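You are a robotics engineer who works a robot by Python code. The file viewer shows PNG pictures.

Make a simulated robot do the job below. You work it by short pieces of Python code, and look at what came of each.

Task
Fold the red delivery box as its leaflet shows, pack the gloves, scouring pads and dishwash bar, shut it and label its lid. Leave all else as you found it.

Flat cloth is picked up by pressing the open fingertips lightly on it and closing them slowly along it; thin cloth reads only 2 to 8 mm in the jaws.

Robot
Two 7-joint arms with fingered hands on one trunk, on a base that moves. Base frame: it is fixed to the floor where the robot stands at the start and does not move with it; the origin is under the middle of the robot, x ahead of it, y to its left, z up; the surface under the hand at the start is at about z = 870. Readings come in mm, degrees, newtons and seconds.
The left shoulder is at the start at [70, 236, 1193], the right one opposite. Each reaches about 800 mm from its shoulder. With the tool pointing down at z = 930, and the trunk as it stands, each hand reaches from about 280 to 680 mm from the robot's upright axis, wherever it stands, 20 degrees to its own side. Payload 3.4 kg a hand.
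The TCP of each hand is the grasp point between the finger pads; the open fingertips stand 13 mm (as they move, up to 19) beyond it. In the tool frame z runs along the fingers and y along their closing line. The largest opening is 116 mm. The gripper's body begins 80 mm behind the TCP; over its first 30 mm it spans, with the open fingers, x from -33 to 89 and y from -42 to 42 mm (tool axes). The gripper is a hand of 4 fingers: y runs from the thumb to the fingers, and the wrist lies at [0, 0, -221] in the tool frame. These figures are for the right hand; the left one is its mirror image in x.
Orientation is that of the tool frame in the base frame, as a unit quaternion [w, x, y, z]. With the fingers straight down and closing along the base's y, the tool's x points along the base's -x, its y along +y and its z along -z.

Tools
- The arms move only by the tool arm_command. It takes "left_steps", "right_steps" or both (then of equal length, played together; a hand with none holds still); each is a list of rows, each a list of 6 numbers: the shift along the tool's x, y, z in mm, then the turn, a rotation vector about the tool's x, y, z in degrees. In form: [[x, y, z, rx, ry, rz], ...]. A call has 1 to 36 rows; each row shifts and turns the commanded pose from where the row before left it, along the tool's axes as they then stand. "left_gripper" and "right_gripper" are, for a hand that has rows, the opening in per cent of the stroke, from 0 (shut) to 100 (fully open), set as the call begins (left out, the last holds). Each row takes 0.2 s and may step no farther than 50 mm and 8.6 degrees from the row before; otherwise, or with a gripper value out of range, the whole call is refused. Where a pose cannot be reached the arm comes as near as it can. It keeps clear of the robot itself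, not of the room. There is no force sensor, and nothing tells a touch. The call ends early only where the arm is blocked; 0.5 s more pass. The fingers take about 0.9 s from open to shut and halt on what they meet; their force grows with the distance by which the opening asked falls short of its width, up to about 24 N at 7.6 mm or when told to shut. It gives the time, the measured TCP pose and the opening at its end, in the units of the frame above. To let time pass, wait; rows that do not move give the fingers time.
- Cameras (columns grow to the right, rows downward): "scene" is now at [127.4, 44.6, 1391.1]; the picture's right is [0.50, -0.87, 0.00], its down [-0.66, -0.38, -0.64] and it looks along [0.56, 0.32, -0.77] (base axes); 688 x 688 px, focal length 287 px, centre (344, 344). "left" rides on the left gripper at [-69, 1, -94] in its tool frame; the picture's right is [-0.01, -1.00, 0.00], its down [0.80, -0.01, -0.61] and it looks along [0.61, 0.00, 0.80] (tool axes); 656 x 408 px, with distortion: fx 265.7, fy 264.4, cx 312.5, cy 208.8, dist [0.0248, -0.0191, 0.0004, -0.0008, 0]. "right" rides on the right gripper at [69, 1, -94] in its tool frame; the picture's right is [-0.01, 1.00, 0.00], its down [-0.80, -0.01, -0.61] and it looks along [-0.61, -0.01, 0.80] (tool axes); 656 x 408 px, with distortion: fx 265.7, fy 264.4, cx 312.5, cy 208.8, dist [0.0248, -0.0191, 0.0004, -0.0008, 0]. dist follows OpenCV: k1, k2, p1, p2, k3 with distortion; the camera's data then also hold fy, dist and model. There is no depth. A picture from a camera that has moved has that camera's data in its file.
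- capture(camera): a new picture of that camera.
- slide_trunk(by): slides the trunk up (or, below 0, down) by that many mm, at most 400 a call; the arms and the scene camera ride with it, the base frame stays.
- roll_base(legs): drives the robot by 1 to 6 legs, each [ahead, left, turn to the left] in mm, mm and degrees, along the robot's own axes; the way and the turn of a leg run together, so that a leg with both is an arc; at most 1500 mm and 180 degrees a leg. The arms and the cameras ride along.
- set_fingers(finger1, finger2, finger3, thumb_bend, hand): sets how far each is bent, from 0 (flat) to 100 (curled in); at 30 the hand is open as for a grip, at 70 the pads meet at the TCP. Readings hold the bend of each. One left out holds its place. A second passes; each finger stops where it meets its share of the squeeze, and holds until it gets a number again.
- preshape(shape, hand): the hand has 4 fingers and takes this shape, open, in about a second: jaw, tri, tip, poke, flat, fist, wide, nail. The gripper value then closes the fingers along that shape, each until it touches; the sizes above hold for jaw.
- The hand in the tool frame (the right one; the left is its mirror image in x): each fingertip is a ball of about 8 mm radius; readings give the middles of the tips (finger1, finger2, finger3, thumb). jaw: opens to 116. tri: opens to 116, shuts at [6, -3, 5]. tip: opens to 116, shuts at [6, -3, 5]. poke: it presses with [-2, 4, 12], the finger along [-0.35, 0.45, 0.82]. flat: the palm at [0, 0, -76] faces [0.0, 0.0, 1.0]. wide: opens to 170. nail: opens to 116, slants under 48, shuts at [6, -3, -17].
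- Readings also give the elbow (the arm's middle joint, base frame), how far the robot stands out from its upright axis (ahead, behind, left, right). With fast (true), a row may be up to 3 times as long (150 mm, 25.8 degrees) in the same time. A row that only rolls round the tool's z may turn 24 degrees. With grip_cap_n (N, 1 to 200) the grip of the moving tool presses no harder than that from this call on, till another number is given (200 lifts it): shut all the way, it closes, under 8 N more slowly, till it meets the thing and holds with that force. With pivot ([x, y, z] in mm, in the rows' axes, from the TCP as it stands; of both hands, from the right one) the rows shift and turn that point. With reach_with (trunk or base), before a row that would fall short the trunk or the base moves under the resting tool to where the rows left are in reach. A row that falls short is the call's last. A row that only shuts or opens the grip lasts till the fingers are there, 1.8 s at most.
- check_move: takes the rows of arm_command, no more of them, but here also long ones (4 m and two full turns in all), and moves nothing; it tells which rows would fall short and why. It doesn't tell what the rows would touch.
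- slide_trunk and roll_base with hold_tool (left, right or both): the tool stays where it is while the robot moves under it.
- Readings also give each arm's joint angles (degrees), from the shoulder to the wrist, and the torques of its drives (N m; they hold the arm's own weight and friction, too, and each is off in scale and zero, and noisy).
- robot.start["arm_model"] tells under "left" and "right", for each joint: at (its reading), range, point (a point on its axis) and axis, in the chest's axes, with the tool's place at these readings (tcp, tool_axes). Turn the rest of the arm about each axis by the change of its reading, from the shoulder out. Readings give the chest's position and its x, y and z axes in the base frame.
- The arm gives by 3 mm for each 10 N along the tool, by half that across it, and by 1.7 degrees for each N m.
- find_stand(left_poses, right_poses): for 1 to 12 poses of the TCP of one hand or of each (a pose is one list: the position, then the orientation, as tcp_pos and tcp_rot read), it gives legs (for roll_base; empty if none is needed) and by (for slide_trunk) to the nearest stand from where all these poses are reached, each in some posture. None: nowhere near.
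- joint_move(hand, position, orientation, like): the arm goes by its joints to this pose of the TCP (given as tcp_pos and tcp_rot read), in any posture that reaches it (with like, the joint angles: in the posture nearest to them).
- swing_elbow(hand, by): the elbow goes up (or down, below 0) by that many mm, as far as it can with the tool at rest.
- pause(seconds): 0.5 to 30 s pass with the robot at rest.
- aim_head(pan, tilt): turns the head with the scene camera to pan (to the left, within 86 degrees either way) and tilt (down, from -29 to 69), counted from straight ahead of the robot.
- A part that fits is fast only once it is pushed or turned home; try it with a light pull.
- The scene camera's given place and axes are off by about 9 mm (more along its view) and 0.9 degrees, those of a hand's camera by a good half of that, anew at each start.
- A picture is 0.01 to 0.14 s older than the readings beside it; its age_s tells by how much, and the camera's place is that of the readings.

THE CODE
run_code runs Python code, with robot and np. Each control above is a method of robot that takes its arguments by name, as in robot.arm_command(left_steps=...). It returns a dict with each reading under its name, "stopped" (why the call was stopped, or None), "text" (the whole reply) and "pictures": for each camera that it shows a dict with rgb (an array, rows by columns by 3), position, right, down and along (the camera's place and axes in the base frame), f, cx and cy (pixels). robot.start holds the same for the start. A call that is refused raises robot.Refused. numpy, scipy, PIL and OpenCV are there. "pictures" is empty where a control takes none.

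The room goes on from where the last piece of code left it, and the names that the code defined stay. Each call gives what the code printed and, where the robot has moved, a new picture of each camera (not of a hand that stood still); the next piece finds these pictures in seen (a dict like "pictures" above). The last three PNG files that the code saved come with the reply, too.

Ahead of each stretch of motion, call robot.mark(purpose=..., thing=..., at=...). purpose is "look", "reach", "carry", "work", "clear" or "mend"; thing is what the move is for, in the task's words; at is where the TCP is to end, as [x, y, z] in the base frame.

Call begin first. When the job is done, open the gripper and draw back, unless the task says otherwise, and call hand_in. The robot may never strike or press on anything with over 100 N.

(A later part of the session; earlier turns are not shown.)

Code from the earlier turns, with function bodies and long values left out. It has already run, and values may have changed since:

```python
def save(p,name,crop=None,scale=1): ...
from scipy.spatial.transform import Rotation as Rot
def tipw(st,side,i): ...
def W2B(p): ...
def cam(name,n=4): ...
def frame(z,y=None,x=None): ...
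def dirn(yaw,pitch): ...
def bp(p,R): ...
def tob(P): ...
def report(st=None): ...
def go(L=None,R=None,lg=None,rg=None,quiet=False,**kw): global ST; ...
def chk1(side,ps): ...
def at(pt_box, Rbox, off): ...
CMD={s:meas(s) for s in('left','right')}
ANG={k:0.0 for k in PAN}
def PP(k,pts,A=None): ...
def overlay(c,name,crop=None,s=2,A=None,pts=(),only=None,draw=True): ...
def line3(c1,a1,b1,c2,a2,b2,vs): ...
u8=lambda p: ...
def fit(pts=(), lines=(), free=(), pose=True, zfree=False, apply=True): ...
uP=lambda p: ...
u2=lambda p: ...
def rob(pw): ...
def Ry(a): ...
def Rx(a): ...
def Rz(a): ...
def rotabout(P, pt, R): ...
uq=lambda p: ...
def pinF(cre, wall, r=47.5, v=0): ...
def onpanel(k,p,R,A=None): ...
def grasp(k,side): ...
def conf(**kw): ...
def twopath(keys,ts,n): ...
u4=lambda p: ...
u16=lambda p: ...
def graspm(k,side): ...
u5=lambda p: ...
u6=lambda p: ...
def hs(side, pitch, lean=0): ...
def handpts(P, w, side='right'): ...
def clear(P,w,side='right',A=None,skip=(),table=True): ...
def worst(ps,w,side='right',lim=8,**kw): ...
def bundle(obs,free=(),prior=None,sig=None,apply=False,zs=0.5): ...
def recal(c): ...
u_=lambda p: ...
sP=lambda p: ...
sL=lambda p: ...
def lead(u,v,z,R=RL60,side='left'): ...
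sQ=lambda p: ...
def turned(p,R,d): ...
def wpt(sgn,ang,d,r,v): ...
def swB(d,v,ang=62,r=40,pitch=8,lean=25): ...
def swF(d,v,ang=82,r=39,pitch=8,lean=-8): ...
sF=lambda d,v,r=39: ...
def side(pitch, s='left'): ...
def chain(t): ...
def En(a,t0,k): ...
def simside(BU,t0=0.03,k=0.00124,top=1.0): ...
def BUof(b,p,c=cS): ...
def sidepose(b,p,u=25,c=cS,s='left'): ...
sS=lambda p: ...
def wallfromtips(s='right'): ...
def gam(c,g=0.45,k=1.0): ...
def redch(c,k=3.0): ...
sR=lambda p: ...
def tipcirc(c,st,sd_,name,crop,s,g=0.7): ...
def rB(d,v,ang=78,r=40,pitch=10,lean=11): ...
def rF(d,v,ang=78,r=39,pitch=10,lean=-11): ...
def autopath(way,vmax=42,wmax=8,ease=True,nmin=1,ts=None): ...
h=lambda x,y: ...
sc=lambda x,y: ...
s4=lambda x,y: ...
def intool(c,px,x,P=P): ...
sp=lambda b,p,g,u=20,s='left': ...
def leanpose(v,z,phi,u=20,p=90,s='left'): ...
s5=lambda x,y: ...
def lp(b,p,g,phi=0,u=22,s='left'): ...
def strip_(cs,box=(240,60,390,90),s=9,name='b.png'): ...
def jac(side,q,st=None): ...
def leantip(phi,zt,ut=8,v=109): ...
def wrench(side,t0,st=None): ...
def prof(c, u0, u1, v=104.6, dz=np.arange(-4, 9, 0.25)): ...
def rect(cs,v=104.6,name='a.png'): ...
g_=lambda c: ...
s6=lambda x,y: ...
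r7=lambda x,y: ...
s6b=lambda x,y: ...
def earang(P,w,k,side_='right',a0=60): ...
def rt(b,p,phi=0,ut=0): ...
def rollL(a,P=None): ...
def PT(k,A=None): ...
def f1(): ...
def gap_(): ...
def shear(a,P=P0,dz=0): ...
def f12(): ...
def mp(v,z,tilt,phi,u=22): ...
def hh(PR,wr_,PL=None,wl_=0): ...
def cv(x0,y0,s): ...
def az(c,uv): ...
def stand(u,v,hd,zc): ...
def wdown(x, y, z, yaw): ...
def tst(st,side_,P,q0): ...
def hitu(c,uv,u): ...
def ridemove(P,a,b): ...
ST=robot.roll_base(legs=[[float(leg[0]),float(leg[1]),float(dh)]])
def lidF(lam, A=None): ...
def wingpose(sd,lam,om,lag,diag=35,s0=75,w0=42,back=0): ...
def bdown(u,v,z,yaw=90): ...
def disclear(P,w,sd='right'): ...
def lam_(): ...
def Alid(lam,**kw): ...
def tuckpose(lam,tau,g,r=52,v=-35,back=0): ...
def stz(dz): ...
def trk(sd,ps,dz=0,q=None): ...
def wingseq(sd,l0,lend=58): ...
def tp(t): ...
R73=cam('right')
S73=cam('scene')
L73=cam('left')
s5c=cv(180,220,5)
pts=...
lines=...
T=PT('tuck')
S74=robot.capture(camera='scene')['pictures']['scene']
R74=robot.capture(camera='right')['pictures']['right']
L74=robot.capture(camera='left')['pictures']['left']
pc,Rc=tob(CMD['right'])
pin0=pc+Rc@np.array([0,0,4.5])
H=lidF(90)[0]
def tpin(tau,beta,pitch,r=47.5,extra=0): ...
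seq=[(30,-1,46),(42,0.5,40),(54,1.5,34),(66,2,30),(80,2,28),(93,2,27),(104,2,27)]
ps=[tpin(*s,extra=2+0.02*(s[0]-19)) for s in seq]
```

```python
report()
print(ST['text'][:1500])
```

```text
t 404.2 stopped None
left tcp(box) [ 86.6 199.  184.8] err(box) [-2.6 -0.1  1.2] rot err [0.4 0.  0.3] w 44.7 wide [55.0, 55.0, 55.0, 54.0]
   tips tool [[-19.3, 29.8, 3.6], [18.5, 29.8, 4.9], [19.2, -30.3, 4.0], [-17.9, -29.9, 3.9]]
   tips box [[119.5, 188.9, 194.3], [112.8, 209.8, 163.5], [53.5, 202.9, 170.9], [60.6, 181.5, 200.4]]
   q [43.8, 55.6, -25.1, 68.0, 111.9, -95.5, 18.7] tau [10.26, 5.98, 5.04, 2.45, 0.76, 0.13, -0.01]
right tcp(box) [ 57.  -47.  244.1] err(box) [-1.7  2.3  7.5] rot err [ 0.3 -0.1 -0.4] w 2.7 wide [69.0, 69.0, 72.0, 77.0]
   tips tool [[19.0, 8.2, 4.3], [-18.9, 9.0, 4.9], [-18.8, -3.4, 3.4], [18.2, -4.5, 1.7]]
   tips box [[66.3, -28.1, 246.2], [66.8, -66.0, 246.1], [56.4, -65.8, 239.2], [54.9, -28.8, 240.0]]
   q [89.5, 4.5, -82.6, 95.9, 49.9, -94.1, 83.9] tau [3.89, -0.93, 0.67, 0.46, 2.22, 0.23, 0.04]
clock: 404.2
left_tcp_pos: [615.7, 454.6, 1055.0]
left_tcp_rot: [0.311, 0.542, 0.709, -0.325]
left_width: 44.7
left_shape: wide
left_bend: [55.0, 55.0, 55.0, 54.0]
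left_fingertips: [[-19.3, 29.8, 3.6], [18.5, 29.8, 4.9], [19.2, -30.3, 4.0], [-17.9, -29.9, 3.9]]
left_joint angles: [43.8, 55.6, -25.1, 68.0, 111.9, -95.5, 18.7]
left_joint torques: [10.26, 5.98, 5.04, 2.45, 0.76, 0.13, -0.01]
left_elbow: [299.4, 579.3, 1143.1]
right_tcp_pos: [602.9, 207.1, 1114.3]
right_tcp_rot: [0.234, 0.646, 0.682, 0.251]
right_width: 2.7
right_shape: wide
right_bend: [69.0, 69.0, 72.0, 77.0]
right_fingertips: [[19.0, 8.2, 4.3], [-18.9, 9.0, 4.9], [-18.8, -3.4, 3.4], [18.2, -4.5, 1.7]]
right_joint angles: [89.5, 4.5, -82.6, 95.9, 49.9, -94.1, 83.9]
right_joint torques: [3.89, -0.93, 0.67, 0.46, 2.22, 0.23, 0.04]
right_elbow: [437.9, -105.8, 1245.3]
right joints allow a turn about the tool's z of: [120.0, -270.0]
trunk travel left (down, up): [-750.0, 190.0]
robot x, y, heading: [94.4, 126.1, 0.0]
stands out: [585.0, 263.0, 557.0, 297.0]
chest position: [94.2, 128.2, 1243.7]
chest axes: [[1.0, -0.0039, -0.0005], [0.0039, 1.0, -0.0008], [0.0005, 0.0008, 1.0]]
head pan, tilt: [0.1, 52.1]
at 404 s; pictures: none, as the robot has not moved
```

```python
seq=[(28,0.8,43,10),(40,3,36,9.5),(52,3.5,30,8.5),(64,3.5,25,7)]
way=[CMD['right']]+[tpin(*s[:3],extra=s[3]) for s in seq]
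ps=autopath(way,vmax=7,wmax=4,ease=True)
print(len(ps)); print(trk('right',ps)[[0,-1]].round(0))
robot.mark(purpose='work',thing='front tuck of the lid',at=list(map(float,ps[-1][0])))
t_before=np.array(ST['right_joint torques'])
go(R=[CMD['right']]+ps,rg=0,grip_cap_n=200)
```

```text
8
[[ 100.    5.  -94.   96.   58.  -85.   90.    0.]
 [  90.    5. -101.  104.   23.  -90.  101.    0.]]
t 406.5 stopped None
left tcp(box) [ 87.7 199.6 184.1] err(box) [-1.6  0.4  0.5] rot err [0.3 0.1 0.3] w 44.7 wide [55.0, 55.0, 55.0, 54.0]
   tips tool [[-19.3, 29.8, 3.6], [18.5, 29.8, 4.9], [19.2, -30.3, 4.0], [-17.9, -29.9, 3.9]]
   tips box [[120.6, 189.4, 193.6], [113.8, 210.3, 162.8], [54.6, 203.5, 170.3], [61.6, 182.1, 199.8]]
   q [43.8, 55.8, -24.9, 68.4, 112.0, -95.5, 19.1] tau [9.65, 6.94, 5.15, 2.81, 0.76, 0.16, 0.03]
right tcp(box) [ 74.5 -48.1 222.7] err(box) [0.8 1.2 3.5] rot err [ 0.5 -0.2 -0.2] w 2.5 wide [69.0, 69.0, 73.0, 78.0]
   tips tool [[19.0, 8.2, 4.3], [-18.9, 9.0, 4.9], [-19.1, -3.1, 2.5], [17.8, -2.9, 0.9]]
   tips box [[81.9, -29.2, 228.5], [82.6, -67.1, 228.7], [75.4, -67.2, 218.7], [74.2, -30.3, 219.8]]
   q [88.1, 5.4, -98.3, 104.6, 21.2, -91.8, 99.8] tau [7.77, 0.34, 4.05, 0.58, 0.75, -0.02, 0.02]
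at 407 s; pictures: scene, right
```

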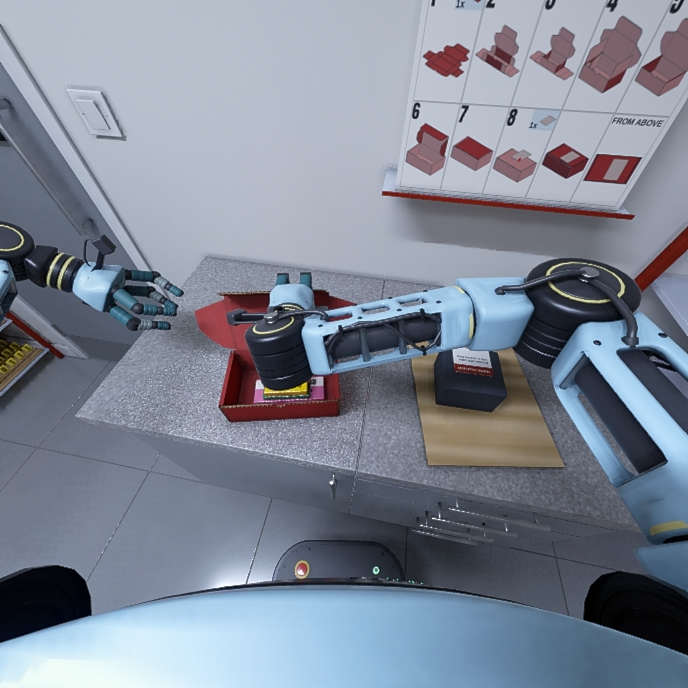

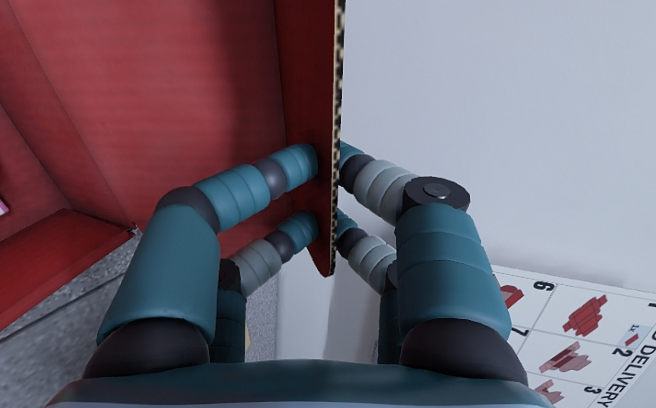

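```python
S75=seen['scene'];R75=seen['right'];L75=robot.capture(camera='left')['pictures']['left']
A=Alid(110.5,tuck=63)
overlay(R75,'r75.png',None,2,A,only=['lid','tuck','wingR','back','stripR'])
overlay(L75,'l75.png',(200,0,520,260),4,A,only=['lid','wingL','back','front','stripL'])
overlay(S75,'s75.png',(180,220,430,440),5,A,only=['lid','tuck','wingL','wingR','back','front'])
```

```text
at 407 s; pictures: r75.png, l75.png, s75.png
```

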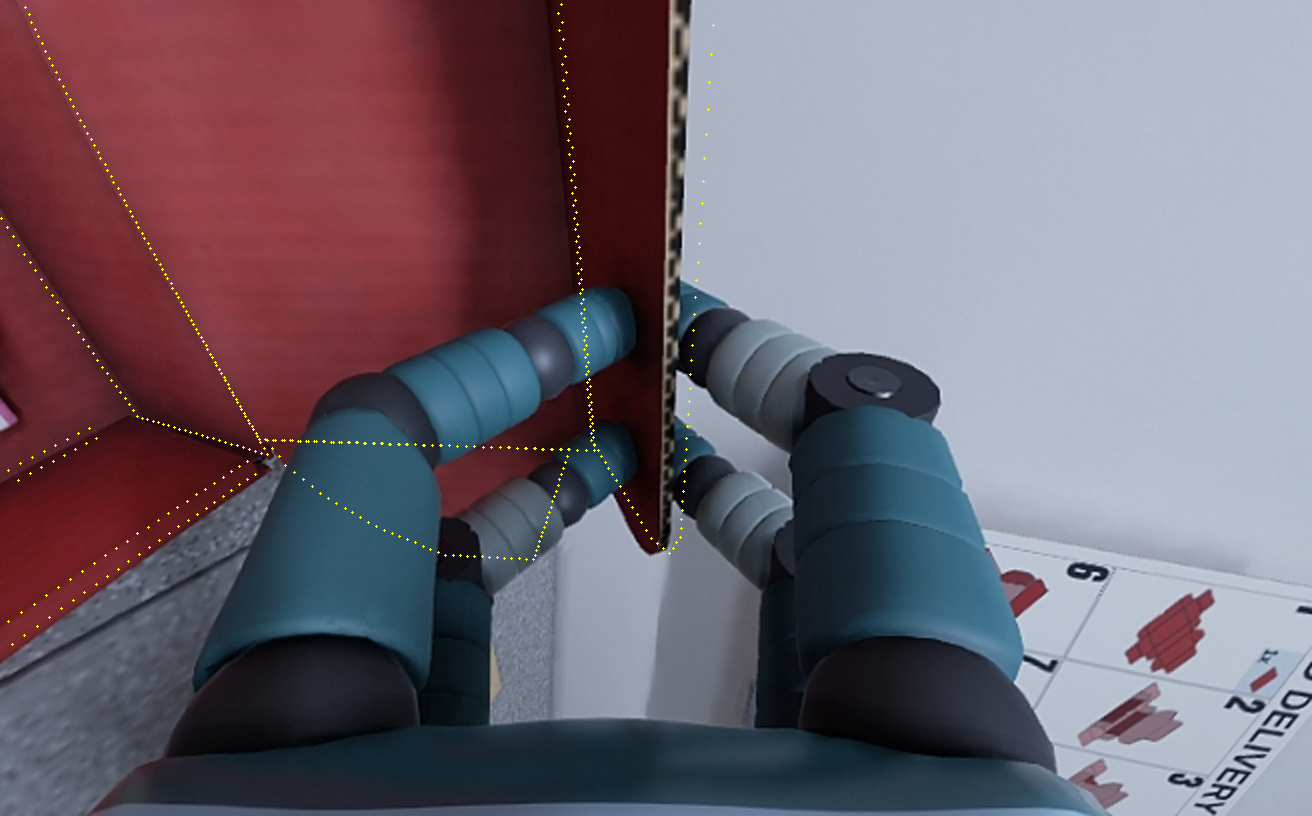

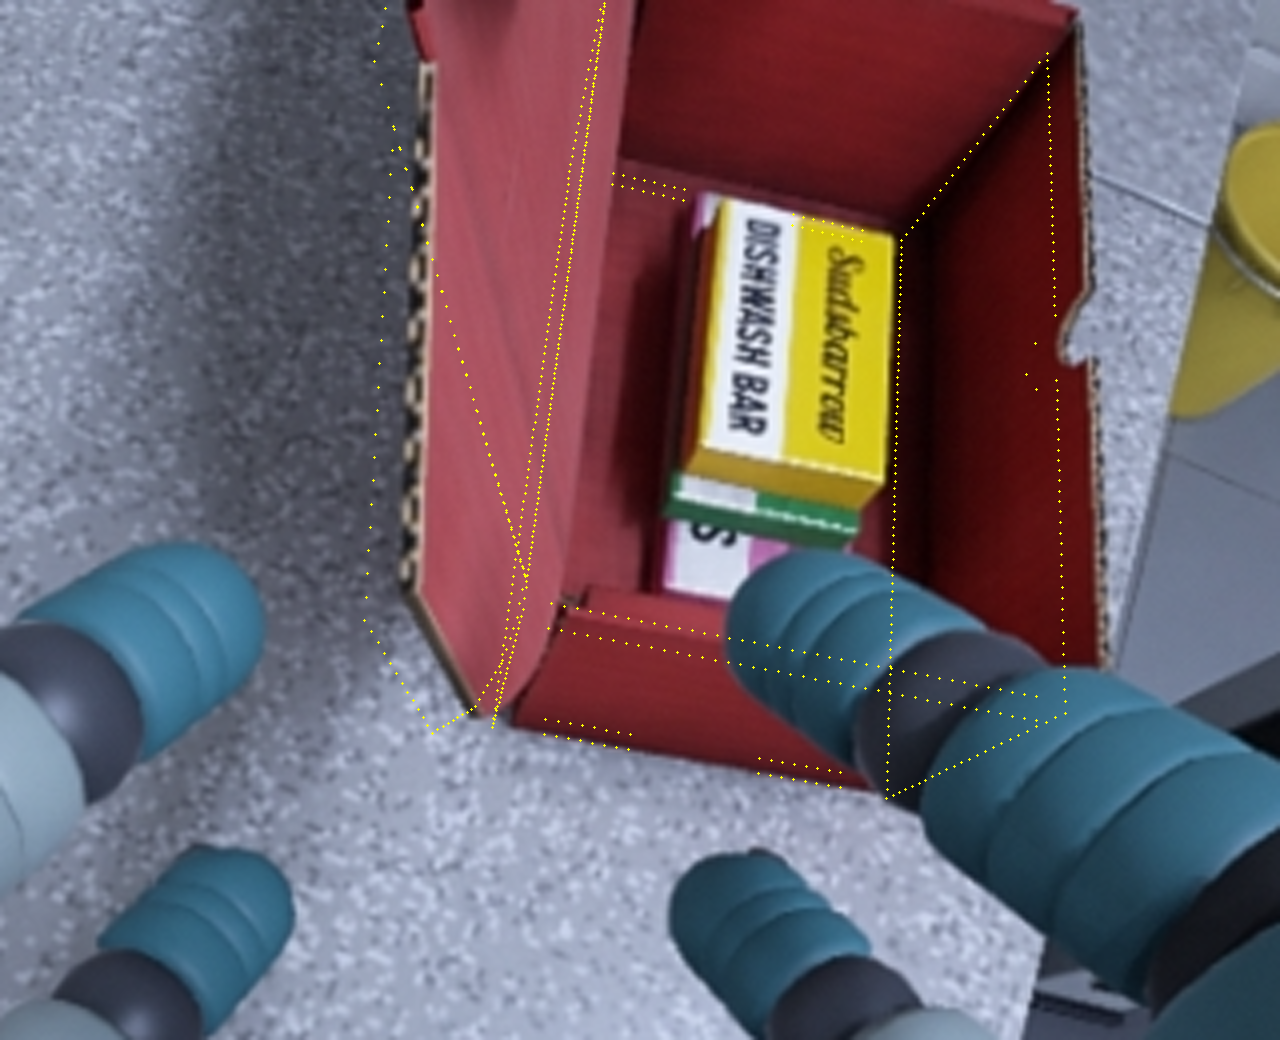

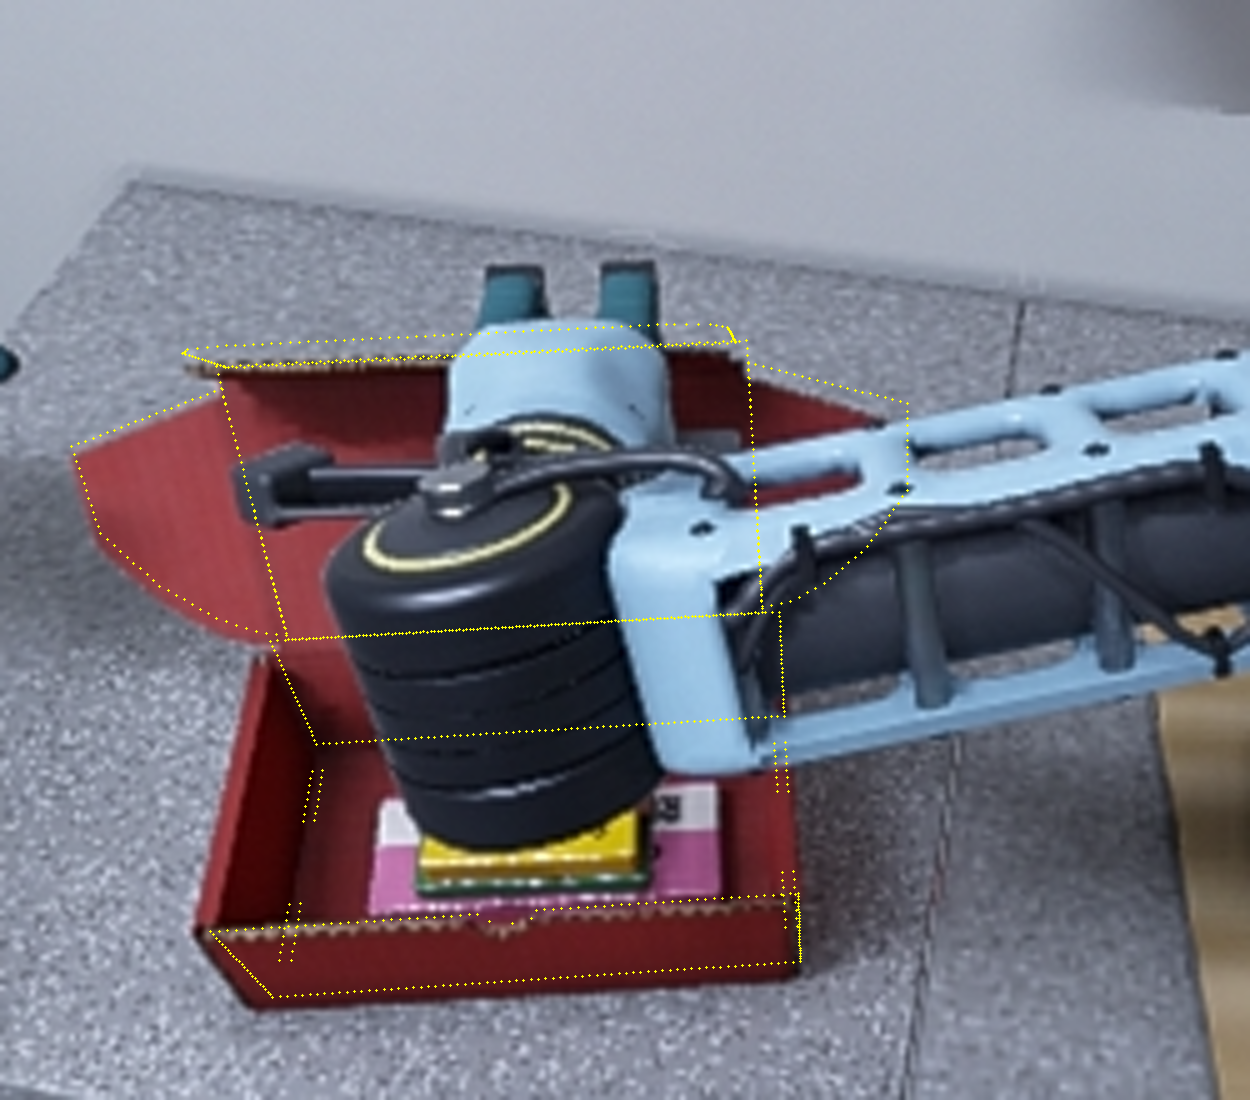

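```python
seq=[(78,3,22,5),(92,3,20,4),(105,3,19,3.5)]
way=[CMD['right']]+[tpin(*s[:3],extra=s[3]) for s in seq]
ps=autopath(way,vmax=9,wmax=4,ease=True)
print(len(ps)); print(trk('right',ps)[[0,-1]].round(0))
robot.mark(purpose='work',thing='front tuck of the lid',at=list(map(float,ps[-1][0])))
go(R=ps,rg=0,grip_cap_n=14)
S76=robot.capture(camera='scene')['pictures']['scene'];R76=robot.capture(camera='right')['pictures']['right']
A=Alid(115,tuck=104)
overlay(R76,'r76.png',None,2,A,only=['lid','tuck','wingR','back','stripR'])
overlay(S76,'s76.png',(180,220,430,440),5,A,only=['lid','tuck','wingL','wingR','back','front'])
```

```text
5
[[ 87.   5. -99. 104.  20. -91.  99.   0.]
 [ 57.   6. -83. 103. -12. -92.  80.   0.]]
t 408.1 stopped None
left tcp(box) [ 87.8 199.5 184. ] err(box) [-1.5  0.3  0.4] rot err [0.3 0.1 0.3] w 44.7 wide [55.0, 55.0, 55.0, 54.0]
   tips tool [[-19.3, 29.8, 3.6], [18.5, 29.8, 4.9], [19.2, -30.3, 4.0], [-17.9, -29.9, 3.9]]
   tips box [[120.7, 189.3, 193.5], [113.9, 210.2, 162.7], [54.7, 203.3, 170.2], [61.7, 182.0, 199.7]]
   q [43.7, 55.9, -24.9, 68.4, 112.0, -95.5, 19.1] tau [9.72, 6.72, 4.97, 2.4, 0.78, 0.12, -0.02]
right tcp(box) [ 72.1 -47.3 194.7] err(box) [1.3 2.  2.6] rot err [ 0.3 -0.2 -0.2] w 1.9 wide [70.0, 70.0, 72.0, 75.0]
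   tips tool [[18.8, 8.4, 5.2], [-18.9, 9.0, 4.9], [-19.6, -5.3, 4.2], [17.7, -5.1, 3.1]]
   tips box [[79.8, -28.6, 201.1], [79.6, -66.3, 201.6], [74.3, -66.9, 188.2], [73.5, -29.6, 189.0]]
   q [85.0, 3.9, -104.6, 103.8, 11.2, -92.7, 105.2] tau [7.76, -0.6, 4.57, 0.66, 0.67, 0.15, 0.01]
at 408 s; pictures: scene, right, r76.png, s76.png
```

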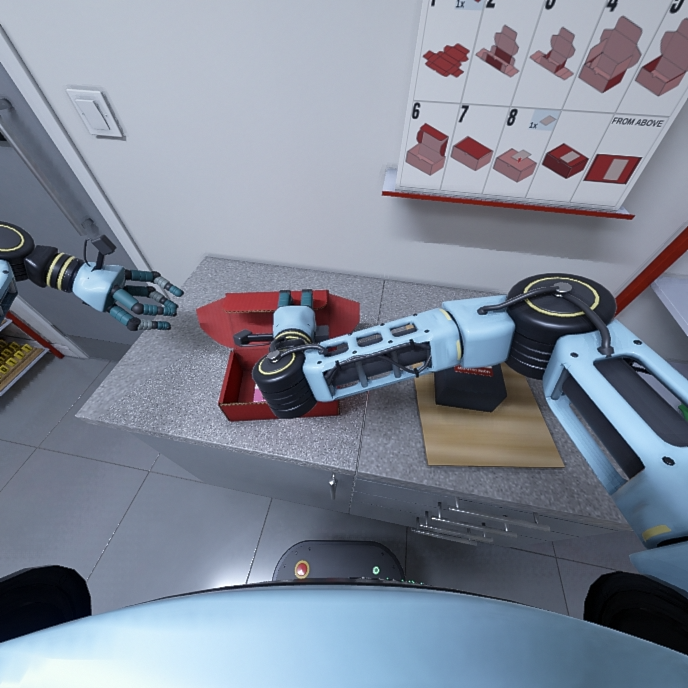

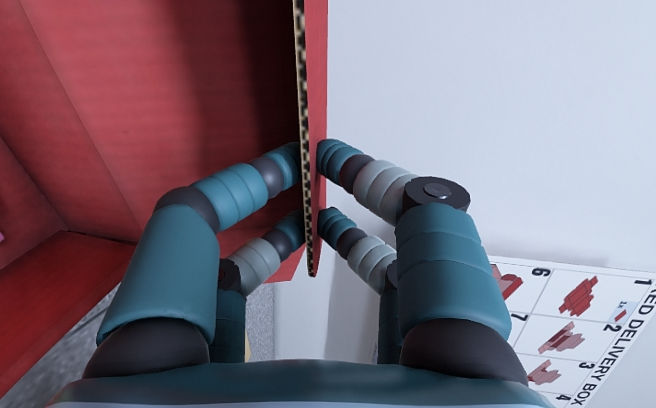

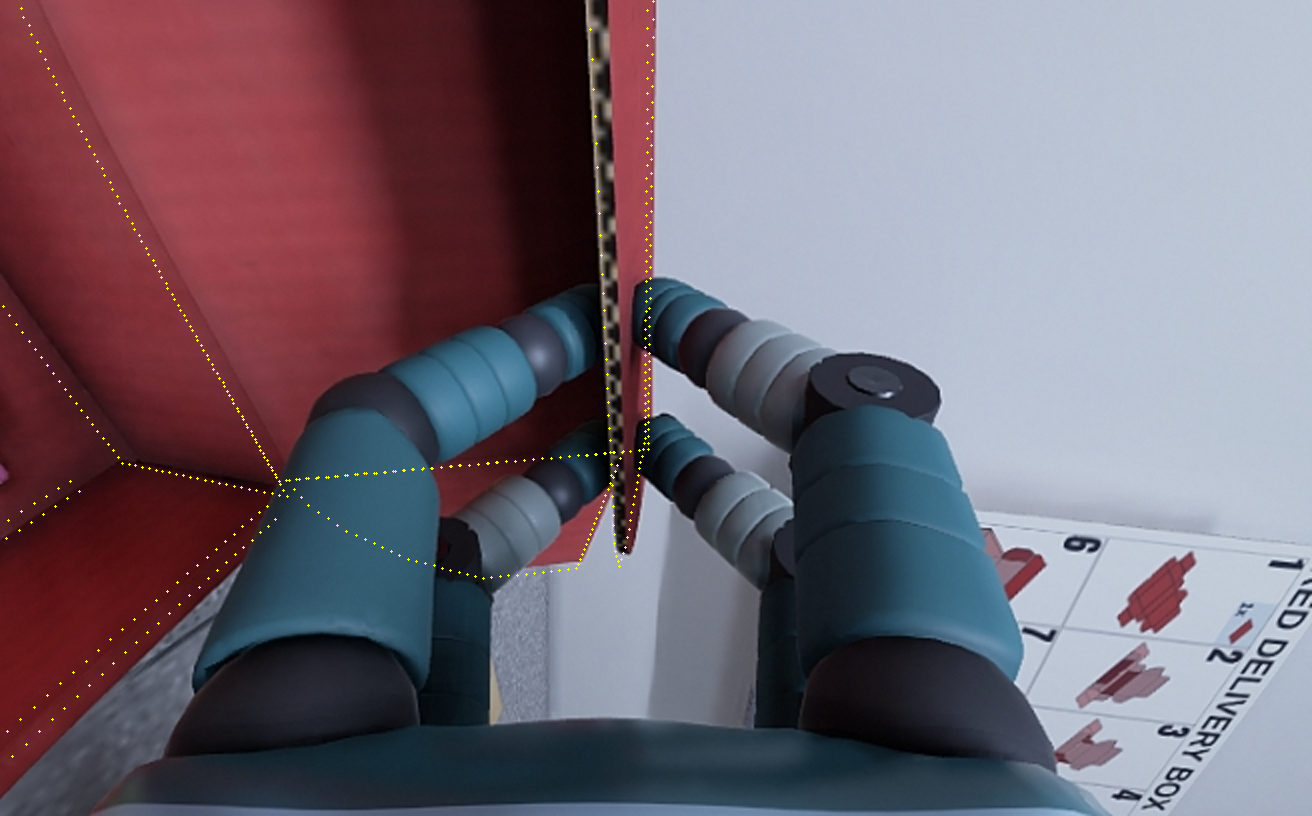

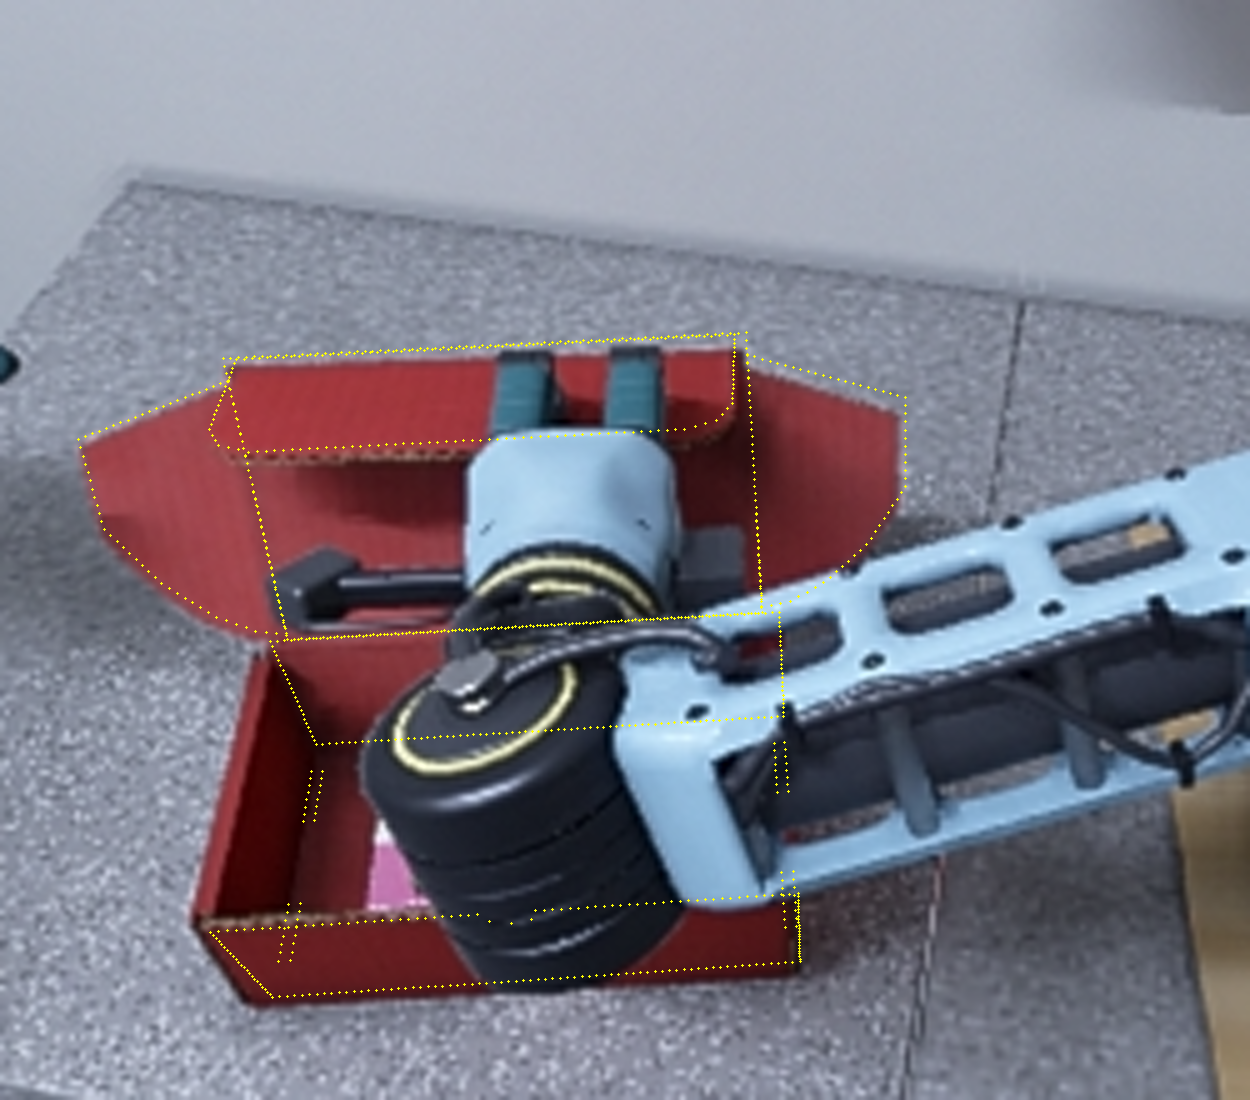

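```python
Rt=lambda pitch: frame(dirn(0,pitch),x=[0,1,0])
PW=wingpose('right',104.5,0,-10,back=62)
print(tob(PW))
w1=bp([48,-50,226],Rt(24)); w2=bp([5,-62,250],Rt(28))
def slerpP(Pa,Pb,t,p):
    Ra,Rb=tob(Pa)[1],tob(Pb)[1]
    r=Rot.from_matrix(Rb@Ra.T).as_rotvec();return bp(p,Rot.from_rotvec(r*t).as_matrix()@Ra)
w3=slerpP(w2,PW,0.45,[5,-150,250]); w4=slerpP(w2,PW,0.85,[55,-205,210])
ps=autopath([CMD['right'],w1,w2,w3,w4,PW],vmax=40,wmax=8)
print(len(ps));print(trk('right',ps).round(0))
worst(ps,45,'right',lim=20,A=Alid(104.5,tuck=57))
print([round(disclear(P,45)) for P in ps])
```

```text
(array([  96.5, -199. ,  182.8]), array([[ 0.2,  1. ,  0. ],
       [ 0.6, -0.1,  0.8],
       [ 0.8, -0.2, -0.6]]))
19
[[  80.    6.  -98.  105.    9.  -94.   98.    0.]
 [  88.    5.  -99.  109.   20.  -96.  101.    0.]
 [ 103.    4. -104.  115.   37.  -95.  112.    0.]
 [ 110.    6. -105.  120.   44.  -90.  116.    0.]
 [ 110.   13. -104.  123.   46.  -86.  114.    0.]
 [ 107.   20. -100.  125.   47.  -82.  111.    0.]
 [ 103.   28.  -96.  128.   49.  -78.  107.    0.]
 [ 100.   34.  -92.  129.   53.  -74.  102.    0.]
 [  96.   40.  -88.  129.   58.  -70.   96.    0.]
 [  93.   45.  -84.  128.   64.  -66.   90.    0.]
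 [  89.   49.  -81.  126.   71.  -63.   84.    0.]
 [  85.   52.  -77.  123.   79.  -60.   77.    0.]
 [  81.   53.  -74.  118.   86.  -59.   69.    0.]
 [  76.   53.  -71.  112.   94.  -59.   60.    0.]
 [  71.   52.  -66.  105.  100.  -61.   53.    0.]
 [  67.   48.  -62.   98.  105.  -65.   47.    0.]
 [  63.   42.  -57.   88.  107.  -69.   42.    0.]
 [  62.   36.  -54.   78.  109.  -74.   38.    0.]
 [  61.   33.  -53.   72.  109.  -76.   35.    0.]]
0 [ 65. -49. 204.] {'tuck': -4}
1 [ 49. -50. 225.] {'tuck': 4}
2 [ 17. -56. 245.] {}
3 [  5. -66. 250.] {}
4 [  4. -79. 250.] {}
5 [  4. -93. 250.] {}
6 [   4. -108.  250.] {}
7 [   4. -122.  250.] {}
8 [   4. -136.  250.] {}
9 [   5. -148.  250.] {}
10 [   7. -159.  249.] {}
11 [  12. -172.  244.] {}
12 [  20. -184.  238.] {}
13 [  30. -194.  229.] {}
14 [  42. -202.  220.] {}
15 [  55. -205.  210.] {}
16 [  71. -204.  199.] {}
17 [  88. -201.  188.] {}
18 [  97. -199.  183.] {}
[270, 275, 275, 270, 261, 251, 240, 230, 221, 214, 206, 197, 186, 176, 166, 159, 153, 148, 145]
at 408 s; pictures: none, as the robot has not moved
```

```python
print(chk1('right',ps))
robot.mark(purpose='clear',thing='front tuck of the lid',at=list(map(float,ps[3][0])))
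go(R=[CMD['right']]+ps[:3],rg=26,quiet=True) if False else None
robot.mark(purpose='reach',thing='right wing of the lid',at=list(map(float,ps[-1][0])))
go(R=[CMD['right']]+ps,rg=26)
S77=robot.capture(camera='scene')['pictures']['scene'];R77=robot.capture(camera='right')['pictures']['right'];L77=robot.capture(camera='left')['pictures']['left']
A=Alid(104.5,tuck=57)
overlay(R77,'r77.png',(160,0,490,260),4,A,only=['lid','wingR','back','front','stripR','tuck'])
overlay(L77,'l77.png',(160,0,490,260),4,A,only=['lid','wingL','back','front','stripL','tuck'])
overlay(S77,'s77.png',(180,220,430,440),5,A,only=['lid','tuck','wingL','wingR','back','front'])
```

```text
every row is in reach
t 413.5 stopped None
left tcp(box) [ 88.  199.4 183.9] err(box) [-1.3  0.3  0.3] rot err [0.4 0.2 0.3] w 44.7 wide [55.0, 55.0, 55.0, 54.0]
   tips tool [[-19.3, 29.8, 3.6], [18.5, 29.8, 4.9], [19.2, -30.3, 4.0], [-17.9, -29.9, 3.9]]
   tips box [[120.9, 189.3, 193.3], [114.1, 210.2, 162.5], [54.8, 203.3, 170.1], [62.0, 181.9, 199.6]]
   q [43.6, 56.0, -24.8, 68.6, 112.2, -95.5, 19.0] tau [10.26, 6.07, 4.82, 2.26, 0.75, 0.04, -0.06]
right tcp(box) [  95.5 -197.   181.9] err(box) [-1.   2.  -0.9] rot err [ 0.   0.1 -0. ] w 44.2 wide [55.0, 55.0, 55.0, 55.0]
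   tips tool [[18.6, 30.5, 5.3], [-19.0, 30.6, 5.1], [-18.8, -30.2, 3.9], [18.2, -30.0, 4.3]]
   tips box [[129.3, -186.4, 188.9], [121.6, -208.1, 159.2], [62.2, -200.3, 169.3], [70.1, -178.8, 198.4]]
   q [65.3, 36.2, -60.5, 73.8, 114.9, -72.0, 34.7] tau [13.99, 1.27, 6.38, 2.22, 0.63, 0.18, 0.08]
at 414 s; pictures: scene, right, r77.png, l77.png, s77.png
```

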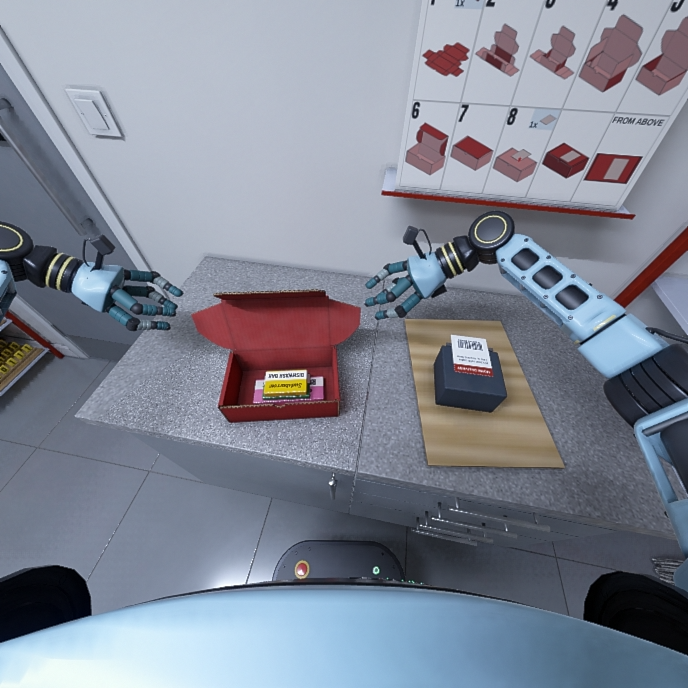

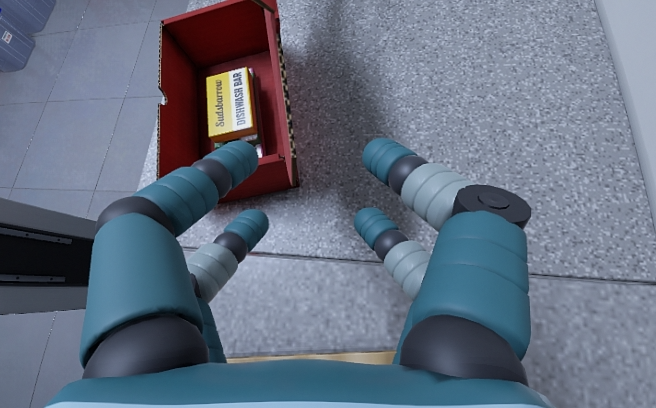

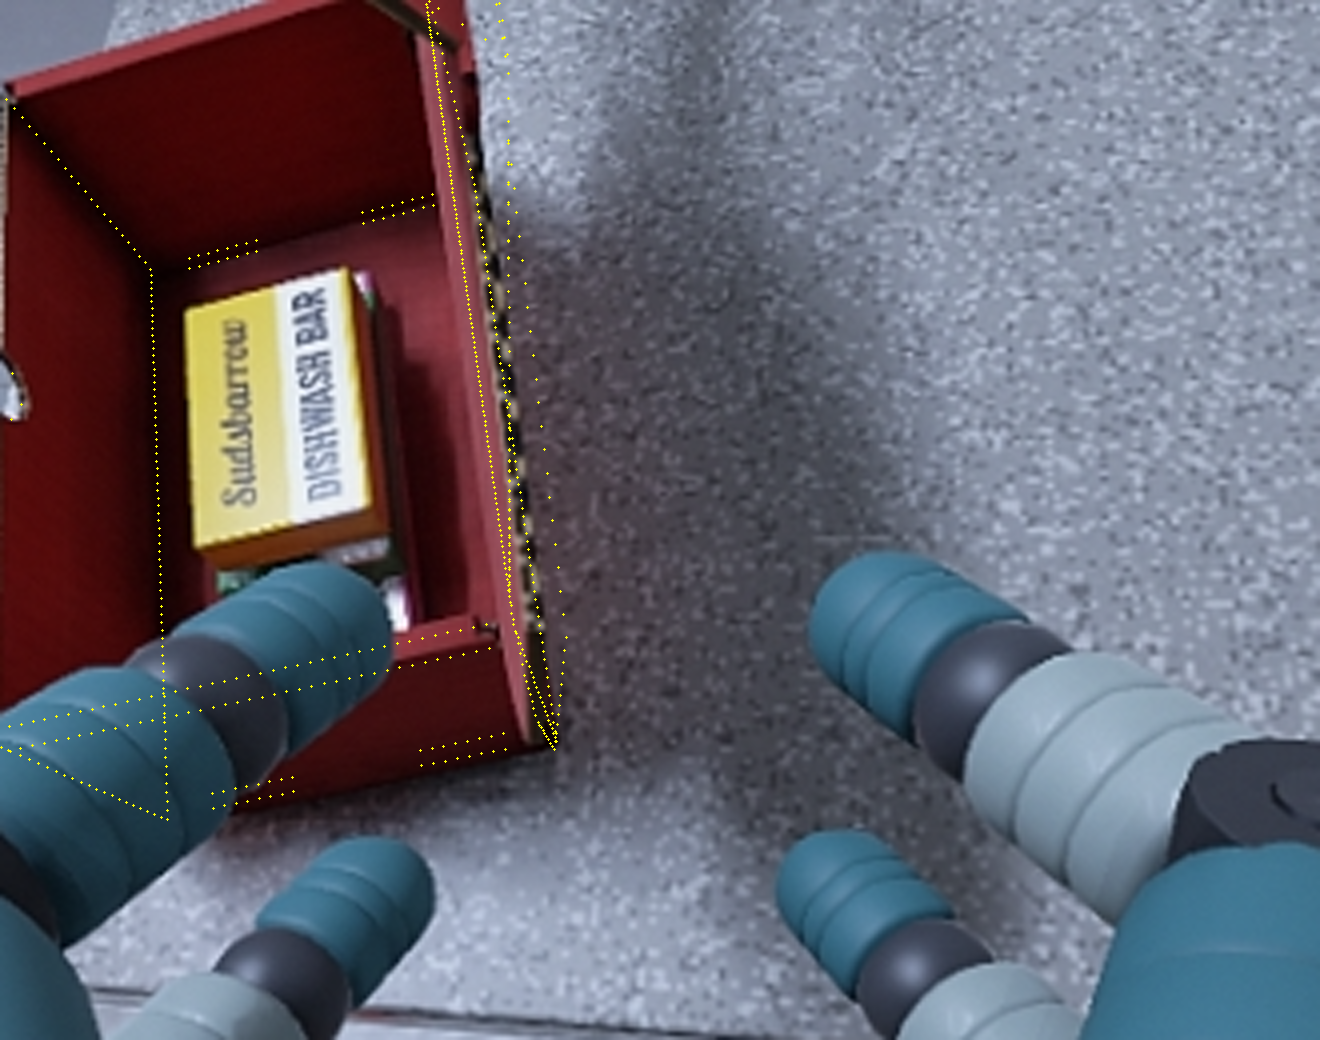

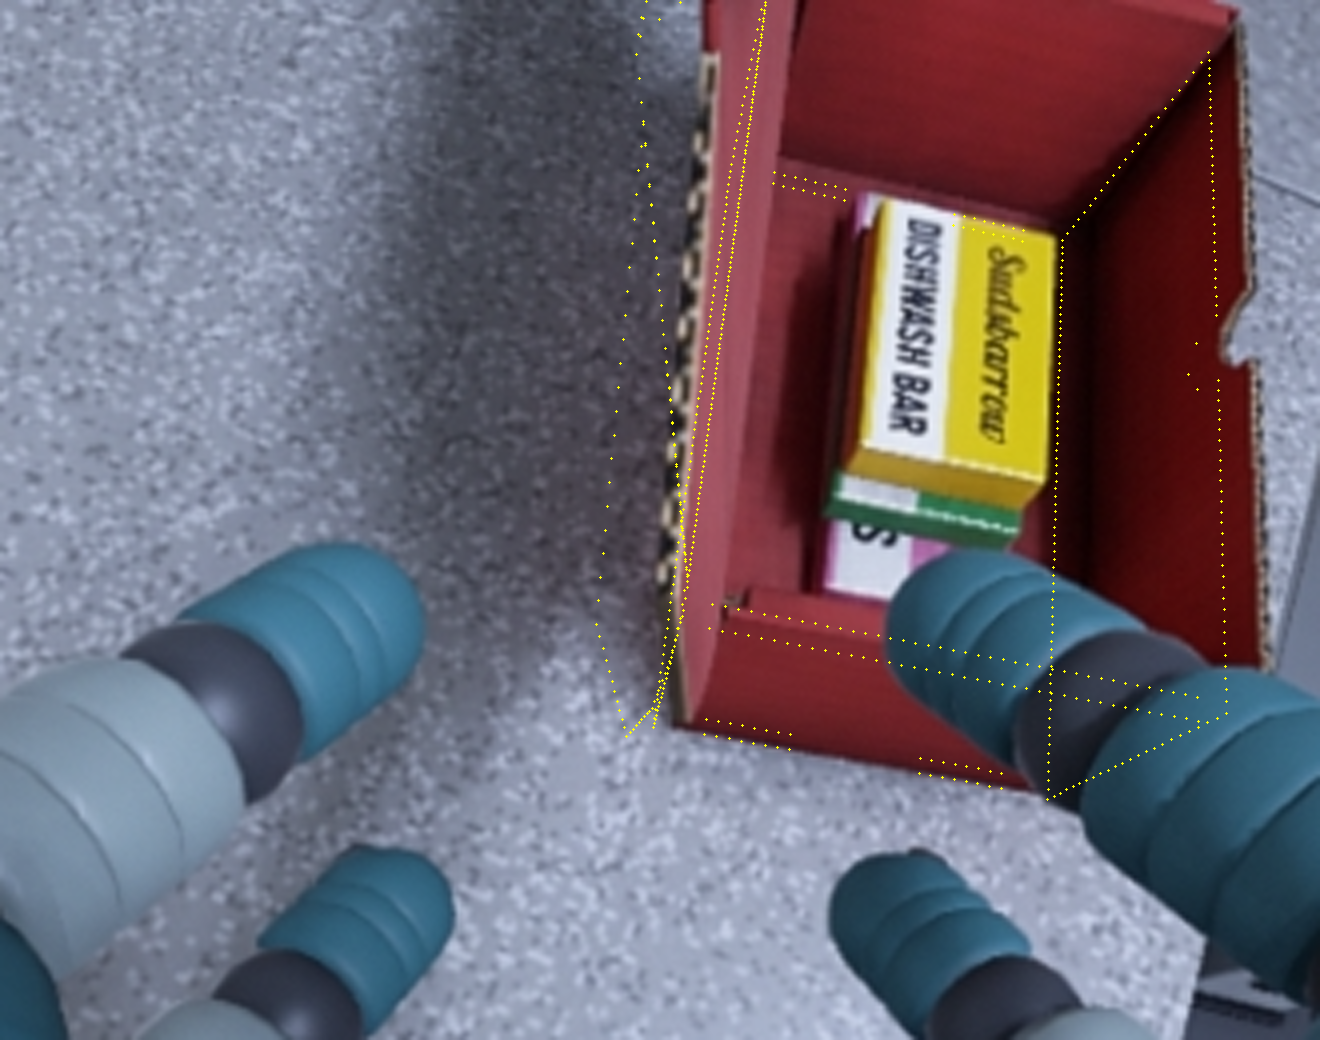

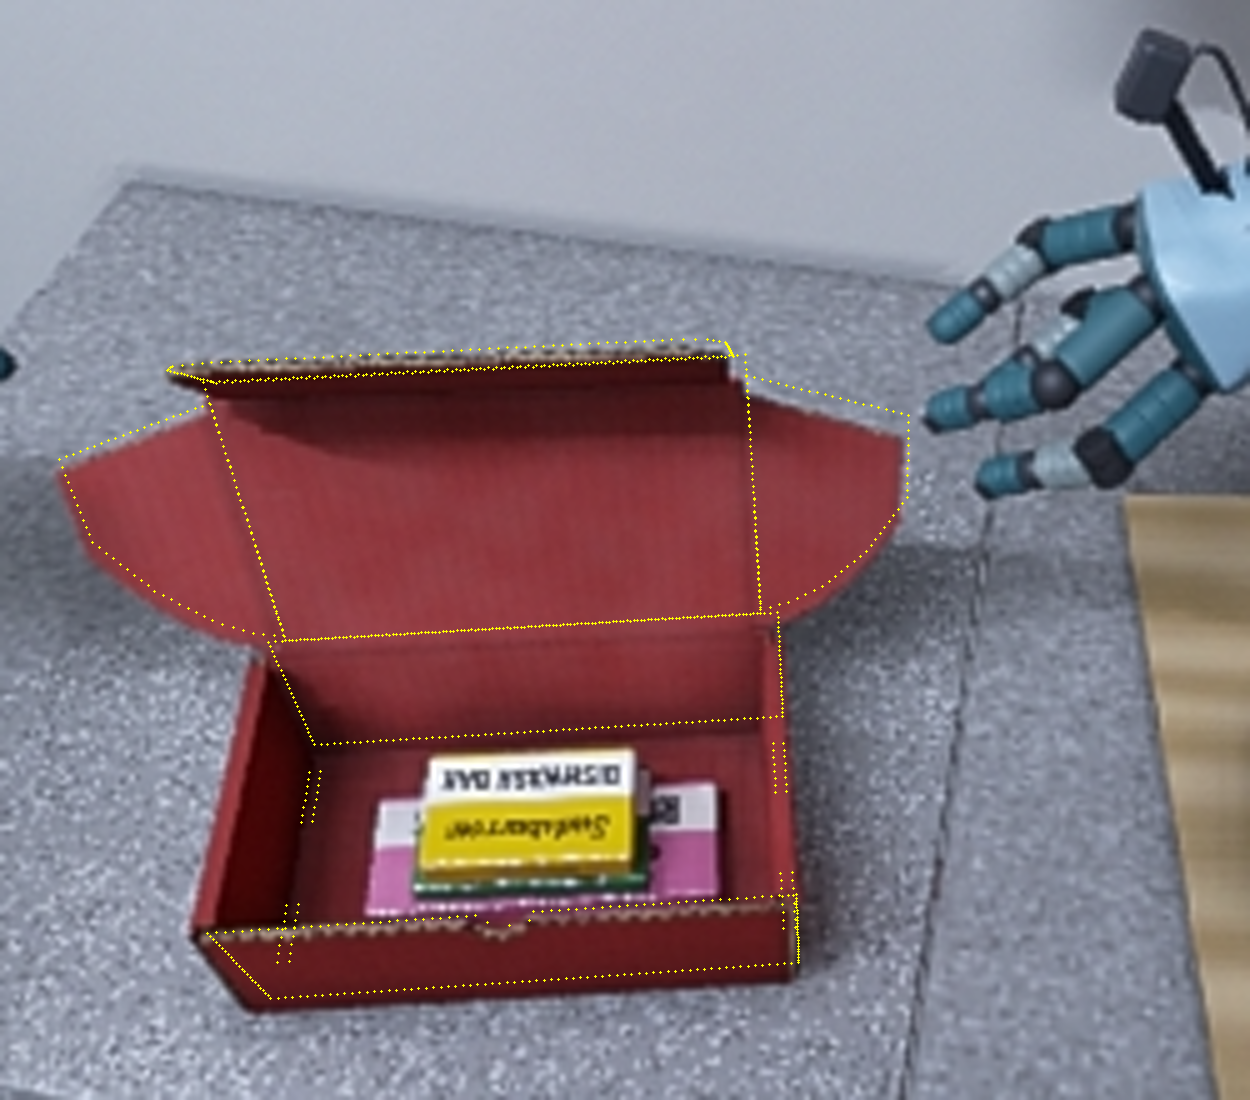

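```python
S77,R77,L77=cam('scene'),cam('right'),cam('left')
A=Alid(104.5,tuck=52)
overlay(R77,'r77.png',(150,0,400,250),5,A,only=['lid','wingR','back','front','stripR','tuck'])
overlay(L77,'l77.png',(280,0,530,250),5,A,only=['lid','wingL','back','front','stripL','tuck'])
overlay(S77,'s77.png',(180,220,430,440),5,A,only=['lid','tuck','wingL','wingR','back','front'])
```

```text
at 414 s; pictures: r77.png, l77.png, s77.png
```

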